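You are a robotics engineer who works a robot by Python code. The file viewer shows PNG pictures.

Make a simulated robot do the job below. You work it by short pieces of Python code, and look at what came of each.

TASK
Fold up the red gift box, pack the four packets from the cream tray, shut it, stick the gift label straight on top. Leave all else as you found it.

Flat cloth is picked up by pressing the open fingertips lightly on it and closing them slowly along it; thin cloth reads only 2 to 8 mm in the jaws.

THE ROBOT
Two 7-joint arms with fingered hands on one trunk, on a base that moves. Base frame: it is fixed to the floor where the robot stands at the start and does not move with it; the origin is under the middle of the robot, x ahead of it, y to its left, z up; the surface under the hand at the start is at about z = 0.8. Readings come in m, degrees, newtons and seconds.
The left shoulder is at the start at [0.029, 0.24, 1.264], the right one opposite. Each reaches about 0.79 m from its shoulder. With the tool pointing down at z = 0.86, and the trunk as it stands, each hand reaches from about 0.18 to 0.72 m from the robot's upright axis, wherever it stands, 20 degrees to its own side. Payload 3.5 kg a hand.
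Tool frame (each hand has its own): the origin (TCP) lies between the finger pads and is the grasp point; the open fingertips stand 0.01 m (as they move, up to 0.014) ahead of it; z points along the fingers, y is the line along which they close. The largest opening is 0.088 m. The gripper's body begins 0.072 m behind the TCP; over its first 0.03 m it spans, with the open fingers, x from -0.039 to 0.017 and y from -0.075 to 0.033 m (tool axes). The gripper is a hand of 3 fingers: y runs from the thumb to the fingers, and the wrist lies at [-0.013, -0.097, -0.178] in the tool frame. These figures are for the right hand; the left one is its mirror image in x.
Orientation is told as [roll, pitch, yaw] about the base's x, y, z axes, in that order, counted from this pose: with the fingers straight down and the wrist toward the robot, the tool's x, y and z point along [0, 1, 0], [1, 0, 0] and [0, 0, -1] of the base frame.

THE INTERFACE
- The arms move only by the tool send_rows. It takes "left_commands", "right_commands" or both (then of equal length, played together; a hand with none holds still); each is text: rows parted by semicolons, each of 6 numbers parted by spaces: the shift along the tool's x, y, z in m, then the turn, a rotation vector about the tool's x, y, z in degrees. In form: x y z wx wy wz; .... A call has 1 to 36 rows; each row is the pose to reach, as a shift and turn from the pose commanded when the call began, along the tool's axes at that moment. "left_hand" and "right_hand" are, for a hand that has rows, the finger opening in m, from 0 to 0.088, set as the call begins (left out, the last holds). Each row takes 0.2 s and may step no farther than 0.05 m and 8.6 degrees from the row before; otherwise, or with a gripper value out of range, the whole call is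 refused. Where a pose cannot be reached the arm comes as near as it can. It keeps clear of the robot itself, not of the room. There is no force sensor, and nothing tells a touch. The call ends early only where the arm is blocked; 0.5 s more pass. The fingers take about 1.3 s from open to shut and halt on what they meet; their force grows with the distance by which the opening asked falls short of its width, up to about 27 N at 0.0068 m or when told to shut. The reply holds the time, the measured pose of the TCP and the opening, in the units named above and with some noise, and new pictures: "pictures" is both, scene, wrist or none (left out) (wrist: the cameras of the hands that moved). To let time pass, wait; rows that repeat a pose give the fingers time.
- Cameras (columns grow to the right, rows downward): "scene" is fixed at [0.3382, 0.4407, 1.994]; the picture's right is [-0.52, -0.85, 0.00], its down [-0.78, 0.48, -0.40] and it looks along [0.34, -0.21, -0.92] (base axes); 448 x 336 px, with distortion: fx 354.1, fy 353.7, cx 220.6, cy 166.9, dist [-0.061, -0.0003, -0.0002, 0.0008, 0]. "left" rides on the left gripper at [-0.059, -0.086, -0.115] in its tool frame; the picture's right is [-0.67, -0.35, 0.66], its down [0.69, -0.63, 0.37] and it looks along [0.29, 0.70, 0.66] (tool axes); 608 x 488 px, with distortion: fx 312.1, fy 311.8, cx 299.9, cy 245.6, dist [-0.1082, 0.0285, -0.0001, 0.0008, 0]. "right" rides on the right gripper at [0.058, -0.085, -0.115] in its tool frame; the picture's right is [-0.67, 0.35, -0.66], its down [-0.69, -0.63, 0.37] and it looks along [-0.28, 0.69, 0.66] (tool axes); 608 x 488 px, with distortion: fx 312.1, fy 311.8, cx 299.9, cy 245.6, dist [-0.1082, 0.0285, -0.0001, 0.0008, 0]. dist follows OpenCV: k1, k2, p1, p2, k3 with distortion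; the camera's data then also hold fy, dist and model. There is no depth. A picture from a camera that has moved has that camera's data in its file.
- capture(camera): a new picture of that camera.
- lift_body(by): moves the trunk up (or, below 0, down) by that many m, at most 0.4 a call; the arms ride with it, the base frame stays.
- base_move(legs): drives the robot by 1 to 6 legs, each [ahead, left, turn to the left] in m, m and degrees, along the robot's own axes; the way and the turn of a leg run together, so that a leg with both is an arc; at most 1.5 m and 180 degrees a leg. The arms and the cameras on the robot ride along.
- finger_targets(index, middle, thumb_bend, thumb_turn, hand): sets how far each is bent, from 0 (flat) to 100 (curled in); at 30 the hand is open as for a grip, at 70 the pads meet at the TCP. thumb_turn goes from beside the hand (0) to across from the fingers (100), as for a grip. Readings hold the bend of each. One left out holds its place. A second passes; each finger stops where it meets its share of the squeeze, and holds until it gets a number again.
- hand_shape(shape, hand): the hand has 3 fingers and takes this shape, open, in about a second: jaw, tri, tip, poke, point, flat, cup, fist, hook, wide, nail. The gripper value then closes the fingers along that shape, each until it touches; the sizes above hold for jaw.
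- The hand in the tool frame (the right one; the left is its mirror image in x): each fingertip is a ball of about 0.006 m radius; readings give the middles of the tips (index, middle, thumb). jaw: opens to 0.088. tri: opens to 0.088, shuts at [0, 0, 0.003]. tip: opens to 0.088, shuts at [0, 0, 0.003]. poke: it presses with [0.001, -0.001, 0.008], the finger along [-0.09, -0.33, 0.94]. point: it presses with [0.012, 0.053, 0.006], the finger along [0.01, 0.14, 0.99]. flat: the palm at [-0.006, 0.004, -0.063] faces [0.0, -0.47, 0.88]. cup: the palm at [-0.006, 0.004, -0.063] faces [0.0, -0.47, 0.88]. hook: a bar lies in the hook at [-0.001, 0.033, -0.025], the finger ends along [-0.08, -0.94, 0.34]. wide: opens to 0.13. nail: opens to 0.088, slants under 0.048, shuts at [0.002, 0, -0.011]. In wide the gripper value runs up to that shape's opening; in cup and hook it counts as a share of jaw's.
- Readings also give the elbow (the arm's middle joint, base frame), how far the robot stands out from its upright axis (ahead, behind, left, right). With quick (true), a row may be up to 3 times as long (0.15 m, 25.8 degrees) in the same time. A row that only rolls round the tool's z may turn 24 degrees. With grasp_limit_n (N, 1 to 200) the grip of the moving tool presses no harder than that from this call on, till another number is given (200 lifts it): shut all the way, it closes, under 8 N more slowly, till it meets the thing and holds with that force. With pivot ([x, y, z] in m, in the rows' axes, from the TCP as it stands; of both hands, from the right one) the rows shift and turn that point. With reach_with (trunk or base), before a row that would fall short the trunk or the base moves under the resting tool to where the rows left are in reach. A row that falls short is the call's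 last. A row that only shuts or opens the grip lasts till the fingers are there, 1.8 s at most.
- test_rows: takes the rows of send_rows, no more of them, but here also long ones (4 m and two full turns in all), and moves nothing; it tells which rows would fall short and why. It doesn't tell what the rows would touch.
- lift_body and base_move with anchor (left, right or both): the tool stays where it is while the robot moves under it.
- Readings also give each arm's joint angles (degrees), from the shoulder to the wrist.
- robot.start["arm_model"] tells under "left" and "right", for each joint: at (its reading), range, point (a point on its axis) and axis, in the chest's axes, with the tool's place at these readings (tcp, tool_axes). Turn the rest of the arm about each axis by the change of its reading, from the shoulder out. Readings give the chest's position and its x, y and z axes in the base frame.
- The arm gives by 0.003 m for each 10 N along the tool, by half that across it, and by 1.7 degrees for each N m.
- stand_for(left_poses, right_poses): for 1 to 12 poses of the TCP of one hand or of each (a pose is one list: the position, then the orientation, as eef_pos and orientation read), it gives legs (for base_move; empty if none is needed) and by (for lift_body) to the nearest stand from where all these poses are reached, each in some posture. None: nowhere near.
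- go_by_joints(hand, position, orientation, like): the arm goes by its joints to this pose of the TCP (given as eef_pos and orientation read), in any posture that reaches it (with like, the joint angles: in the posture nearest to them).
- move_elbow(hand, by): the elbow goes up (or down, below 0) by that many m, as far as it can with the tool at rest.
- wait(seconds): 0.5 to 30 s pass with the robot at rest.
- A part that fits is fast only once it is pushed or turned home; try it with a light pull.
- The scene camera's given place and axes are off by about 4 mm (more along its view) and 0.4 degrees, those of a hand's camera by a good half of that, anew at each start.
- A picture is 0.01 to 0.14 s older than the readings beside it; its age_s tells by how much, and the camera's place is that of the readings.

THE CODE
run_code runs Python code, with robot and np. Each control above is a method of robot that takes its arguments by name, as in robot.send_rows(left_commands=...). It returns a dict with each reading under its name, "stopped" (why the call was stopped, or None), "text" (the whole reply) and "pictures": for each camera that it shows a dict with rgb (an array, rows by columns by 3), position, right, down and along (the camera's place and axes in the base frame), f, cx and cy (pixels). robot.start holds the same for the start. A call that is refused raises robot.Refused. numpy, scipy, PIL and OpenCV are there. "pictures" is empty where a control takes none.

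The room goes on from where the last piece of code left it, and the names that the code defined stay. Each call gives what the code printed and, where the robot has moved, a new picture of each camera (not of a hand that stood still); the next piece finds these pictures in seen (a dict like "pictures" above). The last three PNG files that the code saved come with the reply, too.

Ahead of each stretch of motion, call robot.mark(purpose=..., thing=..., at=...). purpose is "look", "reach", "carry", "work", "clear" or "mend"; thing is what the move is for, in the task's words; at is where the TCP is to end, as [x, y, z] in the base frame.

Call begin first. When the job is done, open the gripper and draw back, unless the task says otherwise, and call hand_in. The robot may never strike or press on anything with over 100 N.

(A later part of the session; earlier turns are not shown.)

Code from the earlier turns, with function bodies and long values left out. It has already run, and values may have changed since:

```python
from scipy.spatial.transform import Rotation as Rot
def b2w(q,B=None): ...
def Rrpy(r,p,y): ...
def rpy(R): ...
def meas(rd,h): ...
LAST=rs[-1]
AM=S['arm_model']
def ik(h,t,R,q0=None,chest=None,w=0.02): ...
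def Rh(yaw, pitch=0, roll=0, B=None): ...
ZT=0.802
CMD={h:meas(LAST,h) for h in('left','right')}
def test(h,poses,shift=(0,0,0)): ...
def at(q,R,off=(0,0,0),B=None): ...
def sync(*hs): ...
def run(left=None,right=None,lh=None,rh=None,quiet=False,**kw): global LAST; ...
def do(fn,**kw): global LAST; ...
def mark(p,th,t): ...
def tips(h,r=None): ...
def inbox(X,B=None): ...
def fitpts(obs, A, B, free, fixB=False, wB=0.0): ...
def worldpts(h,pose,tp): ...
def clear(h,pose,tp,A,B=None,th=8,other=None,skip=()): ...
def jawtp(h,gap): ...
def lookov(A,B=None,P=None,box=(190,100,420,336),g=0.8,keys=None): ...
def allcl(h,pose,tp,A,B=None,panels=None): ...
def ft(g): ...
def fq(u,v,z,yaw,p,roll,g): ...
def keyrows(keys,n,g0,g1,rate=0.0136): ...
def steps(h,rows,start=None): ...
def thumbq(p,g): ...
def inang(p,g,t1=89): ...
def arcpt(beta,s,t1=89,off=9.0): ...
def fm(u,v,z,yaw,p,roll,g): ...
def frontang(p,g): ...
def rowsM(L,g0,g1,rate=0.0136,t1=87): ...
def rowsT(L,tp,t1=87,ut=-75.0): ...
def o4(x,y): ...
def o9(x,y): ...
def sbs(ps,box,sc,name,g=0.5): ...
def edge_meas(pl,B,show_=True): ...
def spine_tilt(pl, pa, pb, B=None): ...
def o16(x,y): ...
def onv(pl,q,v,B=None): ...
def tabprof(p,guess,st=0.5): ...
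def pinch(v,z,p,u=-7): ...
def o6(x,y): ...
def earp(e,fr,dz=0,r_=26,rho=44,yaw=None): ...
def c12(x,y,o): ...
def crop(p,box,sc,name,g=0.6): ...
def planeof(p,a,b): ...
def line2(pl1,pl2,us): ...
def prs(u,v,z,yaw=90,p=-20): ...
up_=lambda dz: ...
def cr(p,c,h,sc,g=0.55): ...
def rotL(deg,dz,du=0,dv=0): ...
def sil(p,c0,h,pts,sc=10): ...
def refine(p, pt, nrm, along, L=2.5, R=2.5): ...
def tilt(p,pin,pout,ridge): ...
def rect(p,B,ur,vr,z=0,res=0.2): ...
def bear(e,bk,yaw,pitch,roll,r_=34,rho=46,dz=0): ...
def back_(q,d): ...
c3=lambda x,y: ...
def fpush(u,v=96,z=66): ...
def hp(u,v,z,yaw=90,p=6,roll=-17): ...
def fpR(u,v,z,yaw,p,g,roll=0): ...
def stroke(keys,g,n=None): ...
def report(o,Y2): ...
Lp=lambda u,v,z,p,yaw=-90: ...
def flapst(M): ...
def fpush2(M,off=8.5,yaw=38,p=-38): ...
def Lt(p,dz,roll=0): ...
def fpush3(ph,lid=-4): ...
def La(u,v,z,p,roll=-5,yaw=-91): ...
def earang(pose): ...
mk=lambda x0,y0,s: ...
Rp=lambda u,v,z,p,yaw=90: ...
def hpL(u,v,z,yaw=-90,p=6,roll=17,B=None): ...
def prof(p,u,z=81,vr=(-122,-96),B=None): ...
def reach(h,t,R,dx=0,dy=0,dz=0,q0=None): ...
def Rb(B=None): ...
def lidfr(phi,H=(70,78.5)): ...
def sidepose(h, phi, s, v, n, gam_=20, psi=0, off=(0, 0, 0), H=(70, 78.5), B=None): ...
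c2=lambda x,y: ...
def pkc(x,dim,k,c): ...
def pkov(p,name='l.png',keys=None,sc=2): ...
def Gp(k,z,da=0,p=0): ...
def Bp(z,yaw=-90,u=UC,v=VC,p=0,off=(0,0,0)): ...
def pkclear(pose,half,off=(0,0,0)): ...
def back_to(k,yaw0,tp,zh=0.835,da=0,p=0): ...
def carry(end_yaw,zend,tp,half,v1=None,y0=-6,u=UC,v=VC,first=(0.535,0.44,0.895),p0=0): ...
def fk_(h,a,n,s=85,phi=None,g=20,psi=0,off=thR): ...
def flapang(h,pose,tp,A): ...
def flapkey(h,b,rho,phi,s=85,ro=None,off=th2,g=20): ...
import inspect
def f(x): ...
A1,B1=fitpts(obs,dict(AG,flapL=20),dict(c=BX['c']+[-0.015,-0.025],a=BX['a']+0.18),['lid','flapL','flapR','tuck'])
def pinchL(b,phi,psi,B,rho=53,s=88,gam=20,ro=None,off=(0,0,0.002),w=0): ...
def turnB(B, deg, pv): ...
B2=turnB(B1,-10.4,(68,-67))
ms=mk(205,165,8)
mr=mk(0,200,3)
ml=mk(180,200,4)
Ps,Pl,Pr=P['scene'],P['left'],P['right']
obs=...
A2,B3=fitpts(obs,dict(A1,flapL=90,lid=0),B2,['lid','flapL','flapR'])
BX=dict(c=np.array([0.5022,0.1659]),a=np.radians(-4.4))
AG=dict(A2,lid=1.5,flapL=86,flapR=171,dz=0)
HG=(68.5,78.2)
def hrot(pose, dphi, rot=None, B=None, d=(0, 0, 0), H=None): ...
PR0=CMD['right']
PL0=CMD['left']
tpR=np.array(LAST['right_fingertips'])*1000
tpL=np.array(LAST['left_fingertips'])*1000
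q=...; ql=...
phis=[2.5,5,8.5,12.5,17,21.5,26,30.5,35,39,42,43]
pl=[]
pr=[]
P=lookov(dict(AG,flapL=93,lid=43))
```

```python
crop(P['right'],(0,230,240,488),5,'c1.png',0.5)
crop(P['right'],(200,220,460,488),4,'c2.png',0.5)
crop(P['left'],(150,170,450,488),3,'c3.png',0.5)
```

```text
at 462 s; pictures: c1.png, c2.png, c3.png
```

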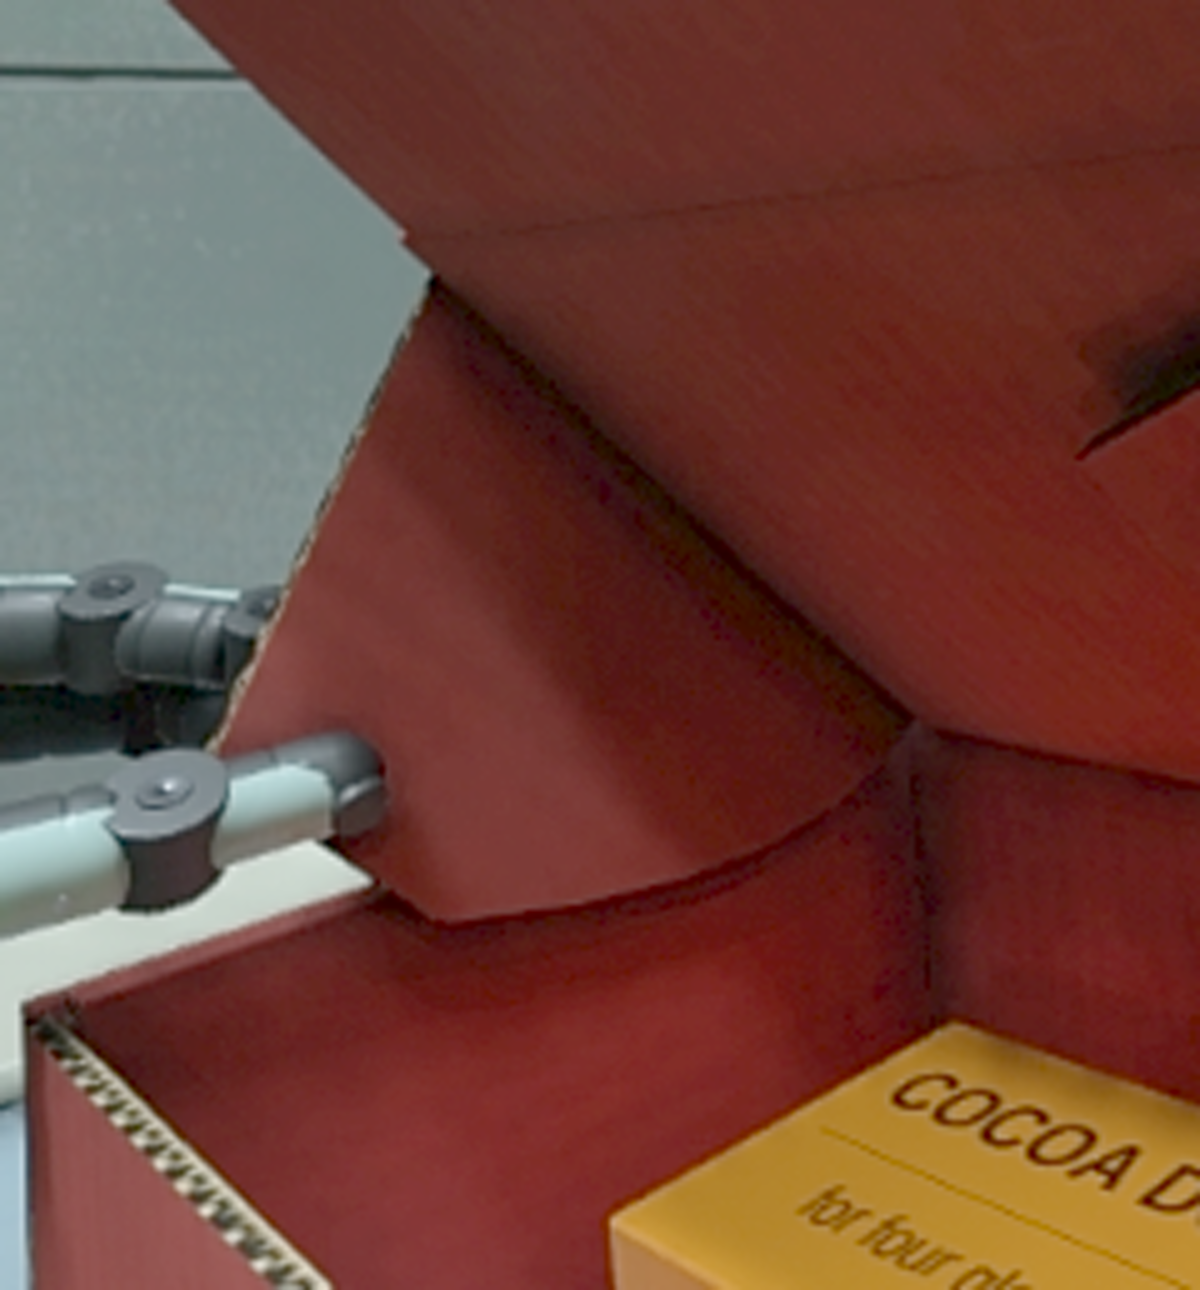

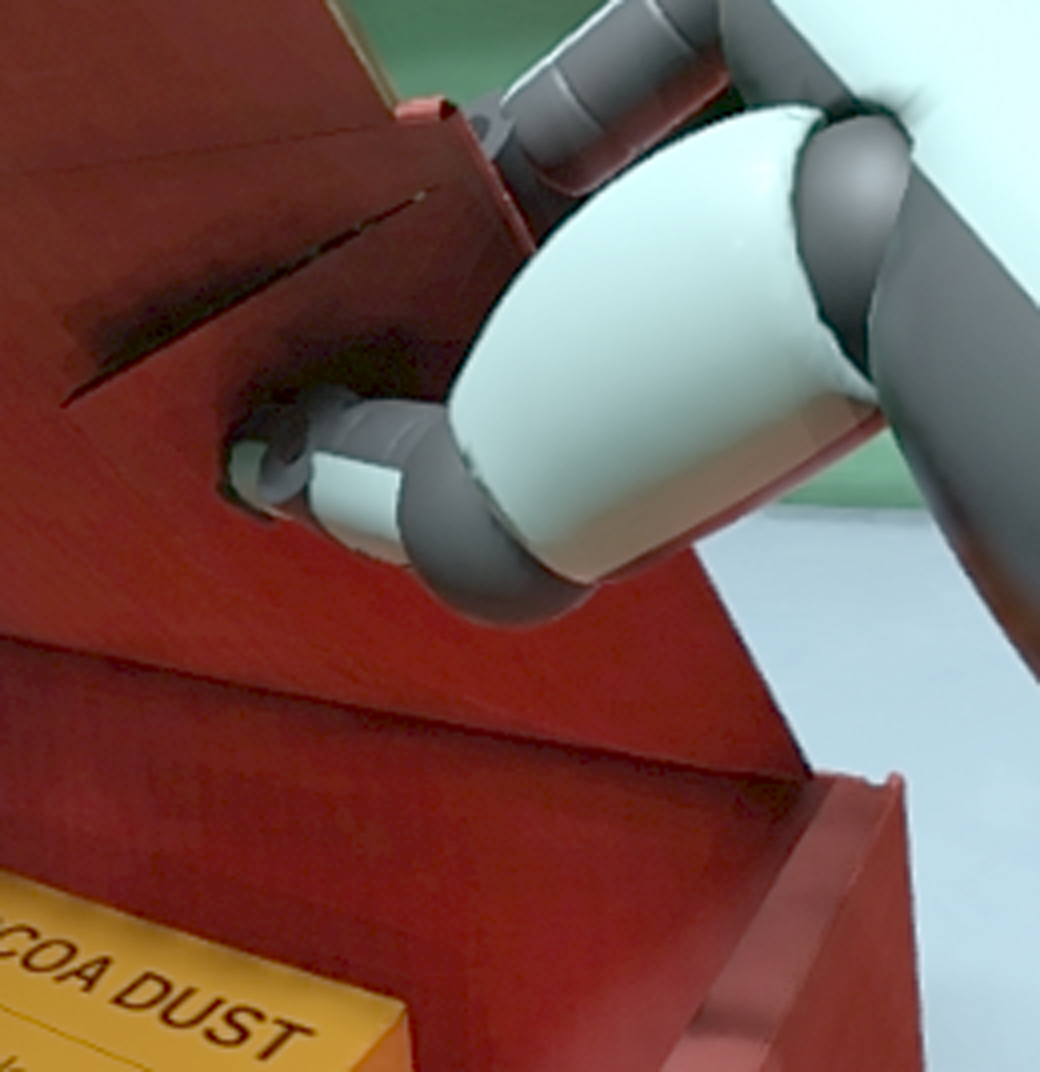

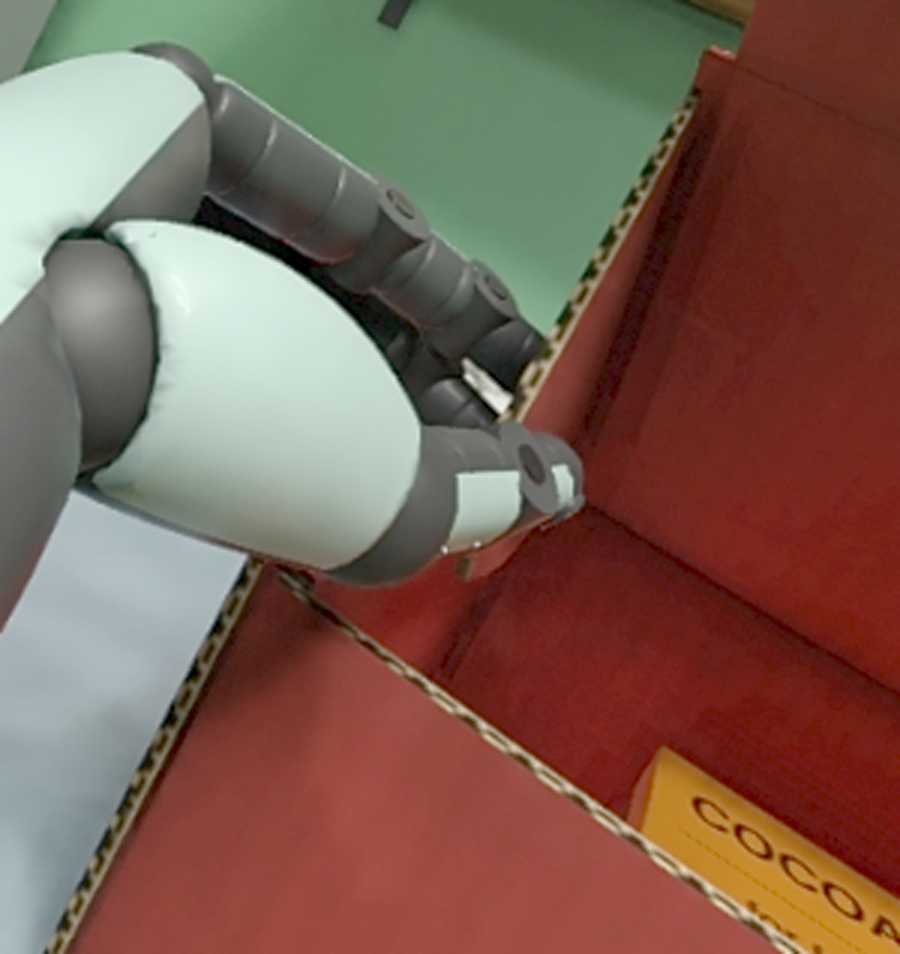

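```python
m1=mk(0,230,5);m2=mk(200,220,4);m3=mk(150,170,3)
Ps,Pl,Pr=P['scene'],P['left'],P['right']
obs=[(Pr,m1(443,922),'flapL',(202,171),1.25),(Pr,m1(437,277),'flapL',(267,102),1.25),(Pr,m1(403,238),'lid',(274,102),1.25),(Pr,m2(447,115),'lid',(274,-102),1.25),(Pr,m2(900,776),'outR',(68,-192),-1.25),(Pr,m1(25,1005),'outL',(-68,192),-1.25),(Pr,m1(325,1280),'front',((-146,-110),(-146,110))),(Pr,m1(60,1040),'front',((-146,-110),(-146,110))),(Pr,m2(63,407),'flapR',(245,-171),-1.25),
(Pl,m3(708,55),'lid',(274,102),1.25),(Pl,m3(697,97),'flapL',(267,102),1.25),(Pl,m3(470,579),'flapL',(202,171),1.25),(Pl,m3(785,950),'front',((-146,-110),(-146,110))),(Pl,m3(330,615),'front',((-146,-110),(-146,110))),(Pl,m3(62,945),'outL',((-68,112.5),(-68,192))),(Pl,m3(250,570),'outL',((-68,112.5),(-68,192))),(Pl,m3(900,695),'lid',((146,-102),(146,102)),1.25)]
A3,B4=fitpts(obs,dict(AG,flapL=95,lid=43),BX,['lid','flapL','flapR','front','dz'])
A3r,B4r=fitpts([o for o in obs if o[0] is Pr],A3,B4,['lid','flapL','flapR','front','dz'])
A3l,B4l=fitpts([o for o in obs if o[0] is Pl],A3,B4,['lid','flapL','front','dz'],wB=0.1)
for tk in (60,90,105,110,115): print(tk,clear('right',meas(LAST,'right'),tpR,dict(A3,tuck=tk),B4,th=12,skip=('lid','flapR')))
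```

```text
c [0.5012 0.1647] yaw -5.5 {'lid': 41.4, 'flapL': 94.5, 'flapR': 171.0, 'front': 92.7, 'dz': -0.7} res [1.1 1.9 2.1 1.1 0.3 4.9 0.4 0.4 0.1 0.4 1.9 0.5 1.5 0.5 1.  3.8 0.6]
c [0.5013 0.1648] yaw -5.76 {'lid': 41.8, 'flapL': 92.6, 'flapR': 171.1, 'front': 92.5, 'dz': 0.0} res [0.3 1.8 1.9 0.6 0.7 4.5 0.2 0.2 0.5]
c [0.5063 0.1655] yaw -3.28 {'lid': 40.6, 'flapL': 94.9, 'front': 91.5, 'dz': -2.2} res [1.1 1.  0.  1.1 1.1 0.5 2.4 0.3]
60 []
90 [(10, 'thumb', 'tuck', (294, -108, 19))]
105 [(5, 'thumb', 'tuck', (298, -108, 13))]
110 [(3, 'thumb', 'tuck', (301, -103, 13))]
115 [(1, 'thumb', 'tuck', (302, -103, 10))]
at 462 s; pictures: none, as the robot has not moved
```

```python
BX=dict(c=np.array([0.5015,0.1650]),a=np.radians(-5.0));AG=dict(A3,dz=-0.5,lid=42,front=92.5,flapL=88.5)
def tuckpt(phi,b,d,v,w=7.75):
    o,es,no=lidfr(phi,(68.5,78.0));_,et,nt=lidfr(phi+b,(0,0))
    return o+es*128+et*d+nt*w+np.array([0,v,0]),nt
def tuckpose(phi,b,d,v,R,tp,B=None):
    # the fingertip nearest to the tuck touches it at depth d
    q,nt=tuckpt(phi,b,d,v);nw=Rb(B)@nt;k=np.argmin(tp@R.T@nw)
    return at(q,R,tp[k]/1000,B),k
tpT=jawtp('left',0.010)
RG=np.array(AM['left']['range'])
qL=np.array(LAST['left_joint angles'])
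def ev(phi,b,d,R,q0,v=-55):
    p,k=tuckpose(phi,b,d,v,R,tpT);A=dict(AG,lid=phi,tuck=b)
    oth=worldpts('right',hrot(PR0,phi-1.5),tpR)
    W=worldpts('left',p,tpT);qq,nt=tuckpt(phi,b,d,v)
    cl=allcl('left',p,tpT,A,panels=['tuck','lid','front','spL','flapL'])
    body=min(cl[x][0] for x in('palm','wrist','cam'));dig=min(cl[x][0] for x in('index','middle','thumb'))
    fr=min(c[0] for c in allcl('left',p,tpT,A,panels=['front','lid']).values())
    do_=min((np.linalg.norm(X[:,None]-X2,axis=2)*1000-r1[:,None]-r2).min() for X,r1 in W.values() for X2,r2 in oth.values())
    q,e,el=ik('left',*p,q0);Wr=p[0]+p[1]@[0.013,-0.097,-0.178]
    tor=min((np.hypot(X[:,0]-0.11,X[:,1]-0.18)*1000-r1).min() for X,r1 in W.values())
    return dict(k=k,body=body,dig=dig,fr=fr,oth=round(do_),e=round(e,1),marg=round(np.minimum(q-RG[:,0],RG[:,1]-q).min()),tor=round(tor),ang=round(np.degrees(np.arccos(-(R[:,2]@Rb()@nt)))),q=q.round(),W=Wr.round(3))
for yaw in (-90,-60,-30,0,30):
    for roll,pitch in ((0,0),(0,-25),(-30,0),(-30,-25),(-50,0),(25,-25)):
        R=Rh(yaw,pitch,roll)
        a=ev(49,0,58,R,qL);b=ev(63,111,45,R,qL)
        print(yaw,pitch,roll,'| start',{k:a[k] for k in('k','body','dig','oth','e','marg','tor','ang')},'| end',{k:b[k] for k in('k','body','dig','fr','oth','e','marg','tor','ang')})
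```

```text
-90 0 0 | start {'k': np.int64(0), 'body': 55.4, 'dig': -2.7, 'oth': 64, 'e': np.float64(0.0), 'marg': 25, 'tor': 256, 'ang': 41} | end {'k': np.int64(1), 'body': 14.7, 'dig': -1.6, 'fr': 3.3, 'oth': 15, 'e': np.float64(0.0), 'marg': 30, 'tor': 251, 'ang': 84}
-90 -25 0 | start {'k': np.int64(2), 'body': 52.0, 'dig': -2.7, 'oth': 64, 'e': np.float64(0.0), 'marg': 21, 'tor': 258, 'ang': 47} | end {'k': np.int64(1), 'body': -0.1, 'dig': -2.1, 'fr': -2.1, 'oth': 23, 'e': np.float64(0.0), 'marg': 31, 'tor': 265, 'ang': 85}
-90 0 -30 | start {'k': np.int64(0), 'body': 63.6, 'dig': -2.7, 'oth': 54, 'e': np.float64(0.0), 'marg': 13, 'tor': 320, 'ang': 11} | end {'k': np.int64(1), 'body': 11.6, 'dig': -11.0, 'fr': -11.0, 'oth': 1, 'e': np.float64(0.0), 'marg': 21, 'tor': 317, 'ang': 114}
-90 -25 -30 | start {'k': np.int64(2), 'body': 67.4, 'dig': -2.7, 'oth': 62, 'e': np.float64(0.0), 'marg': 13, 'tor': 318, 'ang': 23} | end {'k': np.int64(1), 'body': 4.6, 'dig': -12.1, 'fr': -12.1, 'oth': 11, 'e': np.float64(0.0), 'marg': 14, 'tor': 316, 'ang': 115}
-90 0 -50 | start {'k': np.int64(1), 'body': 62.6, 'dig': -2.7, 'oth': 58, 'e': np.float64(0.1), 'marg': 0, 'tor': 311, 'ang': 9} | end {'k': np.int64(1), 'body': 5.3, 'dig': -11.0, 'fr': -11.0, 'oth': -12, 'e': np.float64(0.1), 'marg': 3, 'tor': 320, 'ang': 134}
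-90 -25 25 | start {'k': np.int64(2), 'body': 46.2, 'dig': -2.7, 'oth': 67, 'e': np.float64(0.1), 'marg': 8, 'tor': 207, 'ang': 70} | end {'k': np.int64(1), 'body': 27.8, 'dig': -5.5, 'fr': -5.5, 'oth': 28, 'e': np.float64(0.0), 'marg': 20, 'tor': 214, 'ang': 60}
-60 0 0 | start {'k': np.int64(2), 'body': 57.6, 'dig': -2.7, 'oth': 51, 'e': np.float64(0.0), 'marg': 12, 'tor': 210, 'ang': 41} | end {'k': np.int64(1), 'body': 13.2, 'dig': -9.1, 'fr': -6.1, 'oth': 8, 'e': np.float64(0.0), 'marg': 3, 'tor': 200, 'ang': 84}
-60 -25 0 | start {'k': np.int64(2), 'body': 50.7, 'dig': -2.7, 'oth': 60, 'e': np.float64(0.0), 'marg': 8, 'tor': 192, 'ang': 57} | end {'k': np.int64(1), 'body': 18.2, 'dig': -5.0, 'fr': 1.9, 'oth': 21, 'e': np.float64(0.0), 'marg': 17, 'tor': 186, 'ang': 72}
-60 0 -30 | start {'k': np.int64(2), 'body': 69.0, 'dig': -2.7, 'oth': 44, 'e': np.float64(0.0), 'marg': 30, 'tor': 275, 'ang': 20} | end {'k': np.int64(1), 'body': 11.8, 'dig': -8.8, 'fr': -7.8, 'oth': 0, 'e': np.float64(0.0), 'marg': 34, 'tor': 269, 'ang': 110}
-60 -25 -30 | start {'k': np.int64(2), 'body': 36.2, 'dig': -2.7, 'oth': 57, 'e': np.float64(0.1), 'marg': 23, 'tor': 260, 'ang': 41} | end {'k': np.int64(1), 'body': -5.6, 'dig': -8.6, 'fr': -8.6, 'oth': 13, 'e': np.float64(0.0), 'marg': 32, 'tor': 257, 'ang': 100}
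-60 0 -50 | start {'k': np.int64(2), 'body': 62.5, 'dig': -2.7, 'oth': 37, 'e': np.float64(0.0), 'marg': 20, 'tor': 320, 'ang': 23} | end {'k': np.int64(1), 'body': 4.3, 'dig': -11.7, 'fr': -11.4, 'oth': -5, 'e': np.float64(0.0), 'marg': 24, 'tor': 312, 'ang': 126}
-60 -25 25 | start {'k': np.int64(2), 'body': 52.5, 'dig': -5.9, 'oth': 64, 'e': np.float64(0.0), 'marg': 4, 'tor': 138, 'ang': 75} | end {'k': np.int64(1), 'body': 35.6, 'dig': -1.6, 'fr': 1.4, 'oth': 24, 'e': np.float64(0.0), 'marg': 15, 'tor': 138, 'ang': 50}
-30 0 0 | start {'k': np.int64(2), 'body': 62.8, 'dig': -2.7, 'oth': 54, 'e': np.float64(0.0), 'marg': 0, 'tor': 187, 'ang': 41} | end {'k': np.int64(1), 'body': 12.8, 'dig': -8.1, 'fr': -8.1, 'oth': 5, 'e': np.float64(0.0), 'marg': 0, 'tor': 172, 'ang': 84}
-30 -25 0 | start {'k': np.int64(2), 'body': 59.8, 'dig': -4.9, 'oth': 61, 'e': np.float64(0.0), 'marg': 5, 'tor': 130, 'ang': 64} | end {'k': np.int64(1), 'body': 24.0, 'dig': -8.8, 'fr': 0.6, 'oth': 20, 'e': np.float64(0.0), 'marg': 15, 'tor': 119, 'ang': 63}
-30 0 -30 | start {'k': np.int64(2), 'body': 57.5, 'dig': -2.7, 'oth': 50, 'e': np.float64(0.0), 'marg': 0, 'tor': 239, 'ang': 35} | end {'k': np.int64(1), 'body': 7.2, 'dig': -7.6, 'fr': -7.6, 'oth': 4, 'e': np.float64(0.0), 'marg': 0, 'tor': 224, 'ang': 99}
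-30 -25 -30 | start {'k': np.int64(2), 'body': 29.1, 'dig': -3.4, 'oth': 58, 'e': np.float64(0.0), 'marg': 6, 'tor': 197, 'ang': 57} | end {'k': np.int64(1), 'body': 2.7, 'dig': -8.2, 'fr': -8.2, 'oth': 16, 'e': np.float64(0.0), 'marg': 18, 'tor': 184, 'ang': 81}
-30 0 -50 | start {'k': np.int64(2), 'body': 28.8, 'dig': -2.7, 'oth': 46, 'e': np.float64(0.0), 'marg': 19, 'tor': 268, 'ang': 43} | end {'k': np.int64(1), 'body': -3.7, 'dig': -8.8, 'fr': -8.8, 'oth': 4, 'e': np.float64(0.0), 'marg': 26, 'tor': 256, 'ang': 108}
-30 -25 25 | start {'k': np.int64(2), 'body': 51.1, 'dig': -7.4, 'oth': 60, 'e': np.float64(0.0), 'marg': 13, 'tor': 71, 'ang': 75} | end {'k': np.int64(1), 'body': 32.4, 'dig': -4.4, 'fr': 1.6, 'oth': 19, 'e': np.float64(0.0), 'marg': 0, 'tor': 58, 'ang': 51}
0 0 0 | start {'k': np.int64(2), 'body': 66.9, 'dig': -2.7, 'oth': 55, 'e': np.float64(0.0), 'marg': 0, 'tor': 163, 'ang': 41} | end {'k': np.int64(0), 'body': 12.8, 'dig': -9.2, 'fr': -9.2, 'oth': 15, 'e': np.float64(0.0), 'marg': 9, 'tor': 148, 'ang': 84}
0 -25 0 | start {'k': np.int64(2), 'body': 60.0, 'dig': -6.0, 'oth': 62, 'e': np.float64(22.8), 'marg': 0, 'tor': 81, 'ang': 66} | end {'k': np.int64(0), 'body': 27.2, 'dig': -8.4, 'fr': 0.3, 'oth': 25, 'e': np.float64(0.0), 'marg': 14, 'tor': 68, 'ang': 59}
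0 0 -30 | start {'k': np.int64(2), 'body': 52.7, 'dig': -2.7, 'oth': 56, 'e': np.float64(0.0), 'marg': 0, 'tor': 179, 'ang': 49} | end {'k': np.int64(1), 'body': 1.9, 'dig': -8.0, 'fr': -7.5, 'oth': 15, 'e': np.float64(0.0), 'marg': 3, 'tor': 163, 'ang': 85}
0 -25 -30 | start {'k': np.int64(2), 'body': 45.8, 'dig': -6.8, 'oth': 64, 'e': np.float64(0.0), 'marg': 3, 'tor': 119, 'ang': 69} | end {'k': np.int64(1), 'body': 17.9, 'dig': -8.6, 'fr': 1.4, 'oth': 24, 'e': np.float64(0.0), 'marg': 16, 'tor': 103, 'ang': 64}
0 0 -50 | start {'k': np.int64(2), 'body': 30.0, 'dig': -3.0, 'oth': 56, 'e': np.float64(0.1), 'marg': 0, 'tor': 207, 'ang': 61} | end {'k': np.int64(1), 'body': -12.1, 'dig': -9.1, 'fr': -9.1, 'oth': 20, 'e': np.float64(0.0), 'marg': 9, 'tor': 192, 'ang': 86}
0 -25 25 | start {'k': np.int64(2), 'body': 53.2, 'dig': -6.6, 'oth': 61, 'e': np.float64(54.4), 'marg': 0, 'tor': 131, 'ang': 68} | end {'k': np.int64(0), 'body': 23.9, 'dig': -8.1, 'fr': -0.7, 'oth': 19, 'e': np.float64(0.0), 'marg': 0, 'tor': 119, 'ang': 62}
30 0 0 | start {'k': np.int64(2), 'body': 62.1, 'dig': -2.7, 'oth': 61, 'e': np.float64(72.7), 'marg': 0, 'tor': 187, 'ang': 41} | end {'k': np.int64(0), 'body': 15.2, 'dig': -8.8, 'fr': -8.6, 'oth': 18, 'e': np.float64(13.1), 'marg': 0, 'tor': 178, 'ang': 84}
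30 -25 0 | start {'k': np.int64(2), 'body': 60.0, 'dig': -4.9, 'oth': 67, 'e': np.float64(29.8), 'marg': 0, 'tor': 147, 'ang': 64} | end {'k': np.int64(0), 'body': 26.7, 'dig': -2.0, 'fr': 5.9, 'oth': 25, 'e': np.float64(0.0), 'marg': 0, 'tor': 143, 'ang': 63}
30 0 -30 | start {'k': np.int64(2), 'body': 40.7, 'dig': -2.7, 'oth': 62, 'e': np.float64(0.0), 'marg': 0, 'tor': 117, 'ang': 61} | end {'k': np.int64(0), 'body': 15.8, 'dig': -9.1, 'fr': -0.4, 'oth': 29, 'e': np.float64(0.0), 'marg': 20, 'tor': 103, 'ang': 70}
30 -25 -30 | start {'k': np.int64(2), 'body': 45.4, 'dig': -8.0, 'oth': 69, 'e': np.float64(0.0), 'marg': 10, 'tor': 61, 'ang': 77} | end {'k': np.int64(0), 'body': 35.6, 'dig': -1.6, 'fr': 1.0, 'oth': 29, 'e': np.float64(0.0), 'marg': 26, 'tor': 52, 'ang': 50}
30 0 -50 | start {'k': np.int64(2), 'body': 20.0, 'dig': -5.8, 'oth': 64, 'e': np.float64(0.0), 'marg': 5, 'tor': 101, 'ang': 76} | end {'k': np.int64(0), 'body': 20.1, 'dig': -8.7, 'fr': -3.3, 'oth': 29, 'e': np.float64(0.0), 'marg': 17, 'tor': 86, 'ang': 63}
30 -25 25 | start {'k': np.int64(2), 'body': 57.2, 'dig': -3.5, 'oth': 66, 'e': np.float64(85.5), 'marg': 0, 'tor': 239, 'ang': 57} | end {'k': np.int64(0), 'body': 8.1, 'dig': -8.7, 'fr': -2.7, 'oth': 3, 'e': np.float64(37.1), 'marg': 0, 'tor': 234, 'ang': 78}
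at 462 s; pictures: none, as the robot has not moved
```

```python
cp=np.array(LAST['chest position']);cR=np.array(LAST['chest axes']).T
def chk(h,p,dx,dy=0,q0=None):
    q,e,el=ik(h,*p,q0,chest=(cp+[dx,dy,0],cR));rg=np.array(AM[h]['range'])
    W=worldpts(h,p,jawtp(h,0.01));tor=min((np.hypot(X[:,0]-0.11-dx,X[:,1]-0.18-dy)*1000-r1).min() for X,r1 in W.values())
    return q.round(),round(e,1),'marg',round(np.minimum(q-rg[:,0],rg[:,1]-q).min()),'tor',round(tor),'elb',el[3].round(2),test(h,[p],shift=(dx,dy,0))[0][:150]
cands={'Ltuck0':('left',tuckpose(49,0,58,-55,Rh(-75,-10,5),tpT)[0]),'Ltuck1':('left',tuckpose(63,111,45,-55,Rh(-75,-10,42),tpT)[0]),
'Rlid':('right',hrot(PR0,61.5)),'Rpick':('right',(np.array([0.642,-0.209,0.875]),Rrpy(0,-63,-6))),'Rlay':('right',at((-45,-19,115),Rh(0,-70,0))),
'Rpick30':('right',(np.array([0.642,-0.209,0.875]),Rrpy(0,-63,24))),'Rlay30':('right',at((-45,-19,115),Rh(30,-70,0))),'Lpress':('left',at((35,-19,86),Rh(-70,0,0)))}
for dx in (-0.08,-0.13):
    print('dx',dx)
    for k,(h,p) in cands.items(): print(' ',k,*chk(h,p,dx))
```

```text
dx -0.08
  Ltuck0 [101.  43. -93. 113.  78. -30.  33.] 0.0 marg 31 tor 292 elb [0.37 0.5  1.27] every row is in reach
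  Ltuck1 [  94.   24. -117.  119.  152.   76. -129.] 0.0 marg 12 tor 204 elb [0.39 0.42 1.19] every row is in reach
  Rlid [ 10.  25. -25.  91. -25.  42.  63.] 0.0 marg 48 tor 337 elb [ 0.12 -0.17  0.92] every row is in reach
  Rpick [ 18.  11.  18.  72. -33.  18.  32.] 0.0 marg 34 tor 474 elb [ 0.17 -0.12  0.91] every row is in reach
  Rlay [  3.   6. -50. 101. -87. -66. 113.] 0.0 marg 29 tor 131 elb [ 0.07 -0.07  0.89] every row is in reach
  Rpick30 [ 27.  38. -11.  47. -24.  53.  37.] 0.0 marg 45 tor 575 elb [ 0.21 -0.23  0.98] every row is in reach
  Rlay30 [-12.  -4. -22. 108. -46.  18.  29.] 0.0 marg 19 tor 208 elb [ 0.   -0.03  0.9 ] every row is in reach
  Lpress [ 89.  31. -98.  79. 115. -33. -11.] 0.0 marg 49 tor 402 elb [0.39 0.46 1.19] every row is in reach
dx -0.13
  Ltuck0 [ 111.   39. -107.  102.  105.  -15.    4.] 0.0 marg 40 tor 342 elb [0.32 0.47 1.31] every row is in reach
  Ltuck1 [  99.   24. -121.  110.  155.   64. -118.] 0.0 marg 9 tor 252 elb [0.34 0.41 1.22] every row is in reach
  Rlid [ 19.  24. -25.  80. -25.  45.  63.] 0.0 marg 47 tor 382 elb [ 0.12 -0.16  0.93] every row is in reach
  Rpick [ 34.  42. -43.  57. -82. -45. 165.] 0.1 marg 7 tor 510 elb [ 0.19 -0.23  1.  ] every row is in reach
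  Rlay [ 10.   4. -46.  94. -84. -64. 114.] 0.0 marg 27 tor 180 elb [ 0.06 -0.06  0.89] every row is in reach
  Rpick30 [ 48.  34. -28.  11. -17.  71.  27.] 4.0 marg 9 tor 614 elb [ 0.25 -0.18  1.03] every row is in reach
  Rlay30 [ -2.  -4. -18. 100. -45.  17.  32.] 0.0 marg 19 tor 249 elb [ 0.   -0.03  0.89] every row is in reach
  Lpress [ 83.  25. -86.  61. 122. -46. -22.] 0.1 marg 42 tor 452 elb [0.33 0.44 1.15] every row is in reach
at 462 s; pictures: scene
```

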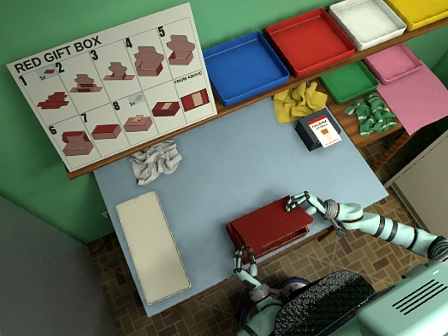

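```python
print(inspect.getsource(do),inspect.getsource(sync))
CMDs=dict(CMD);mL0=meas(LAST,'left');mR0=meas(LAST,'right')
mark('work','lid, room to fold the tuck flap',CMD['right'][0])
r=do('base_move',legs=[[-0.10,0,0]],anchor='both')
print(r['text'])
for h,m in (('left',mL0),('right',mR0)): print(h,'moved',((meas(LAST,h)[0]-m[0])*1000).round(1),'CMD change',((CMD[h][0]-CMDs[h][0])*1000).round(1))
P=lookov(dict(AG,flapL=94))
```

```text
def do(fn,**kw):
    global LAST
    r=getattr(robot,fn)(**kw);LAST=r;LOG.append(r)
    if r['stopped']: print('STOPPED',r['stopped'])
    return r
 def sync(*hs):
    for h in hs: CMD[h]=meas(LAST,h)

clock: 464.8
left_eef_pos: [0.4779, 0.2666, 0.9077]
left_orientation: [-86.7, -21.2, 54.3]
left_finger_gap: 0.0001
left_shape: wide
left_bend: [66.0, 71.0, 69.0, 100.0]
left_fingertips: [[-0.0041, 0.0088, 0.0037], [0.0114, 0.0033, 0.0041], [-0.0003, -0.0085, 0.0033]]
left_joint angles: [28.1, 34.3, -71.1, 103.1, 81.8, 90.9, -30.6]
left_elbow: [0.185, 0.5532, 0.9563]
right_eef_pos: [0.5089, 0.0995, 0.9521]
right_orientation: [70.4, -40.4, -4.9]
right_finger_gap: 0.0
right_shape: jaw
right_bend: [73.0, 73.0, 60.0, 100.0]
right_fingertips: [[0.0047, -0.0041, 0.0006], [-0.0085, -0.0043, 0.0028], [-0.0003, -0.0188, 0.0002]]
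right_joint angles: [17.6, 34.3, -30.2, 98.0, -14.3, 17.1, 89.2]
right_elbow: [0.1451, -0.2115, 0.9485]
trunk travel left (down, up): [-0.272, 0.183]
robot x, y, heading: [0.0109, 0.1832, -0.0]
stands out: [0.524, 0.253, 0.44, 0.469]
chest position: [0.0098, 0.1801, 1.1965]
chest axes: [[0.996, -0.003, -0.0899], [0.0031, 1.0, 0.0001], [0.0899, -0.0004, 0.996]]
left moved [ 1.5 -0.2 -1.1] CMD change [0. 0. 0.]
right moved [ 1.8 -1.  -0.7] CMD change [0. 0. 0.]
at 465 s; pictures: scene, s.png, l.png, r.png
```

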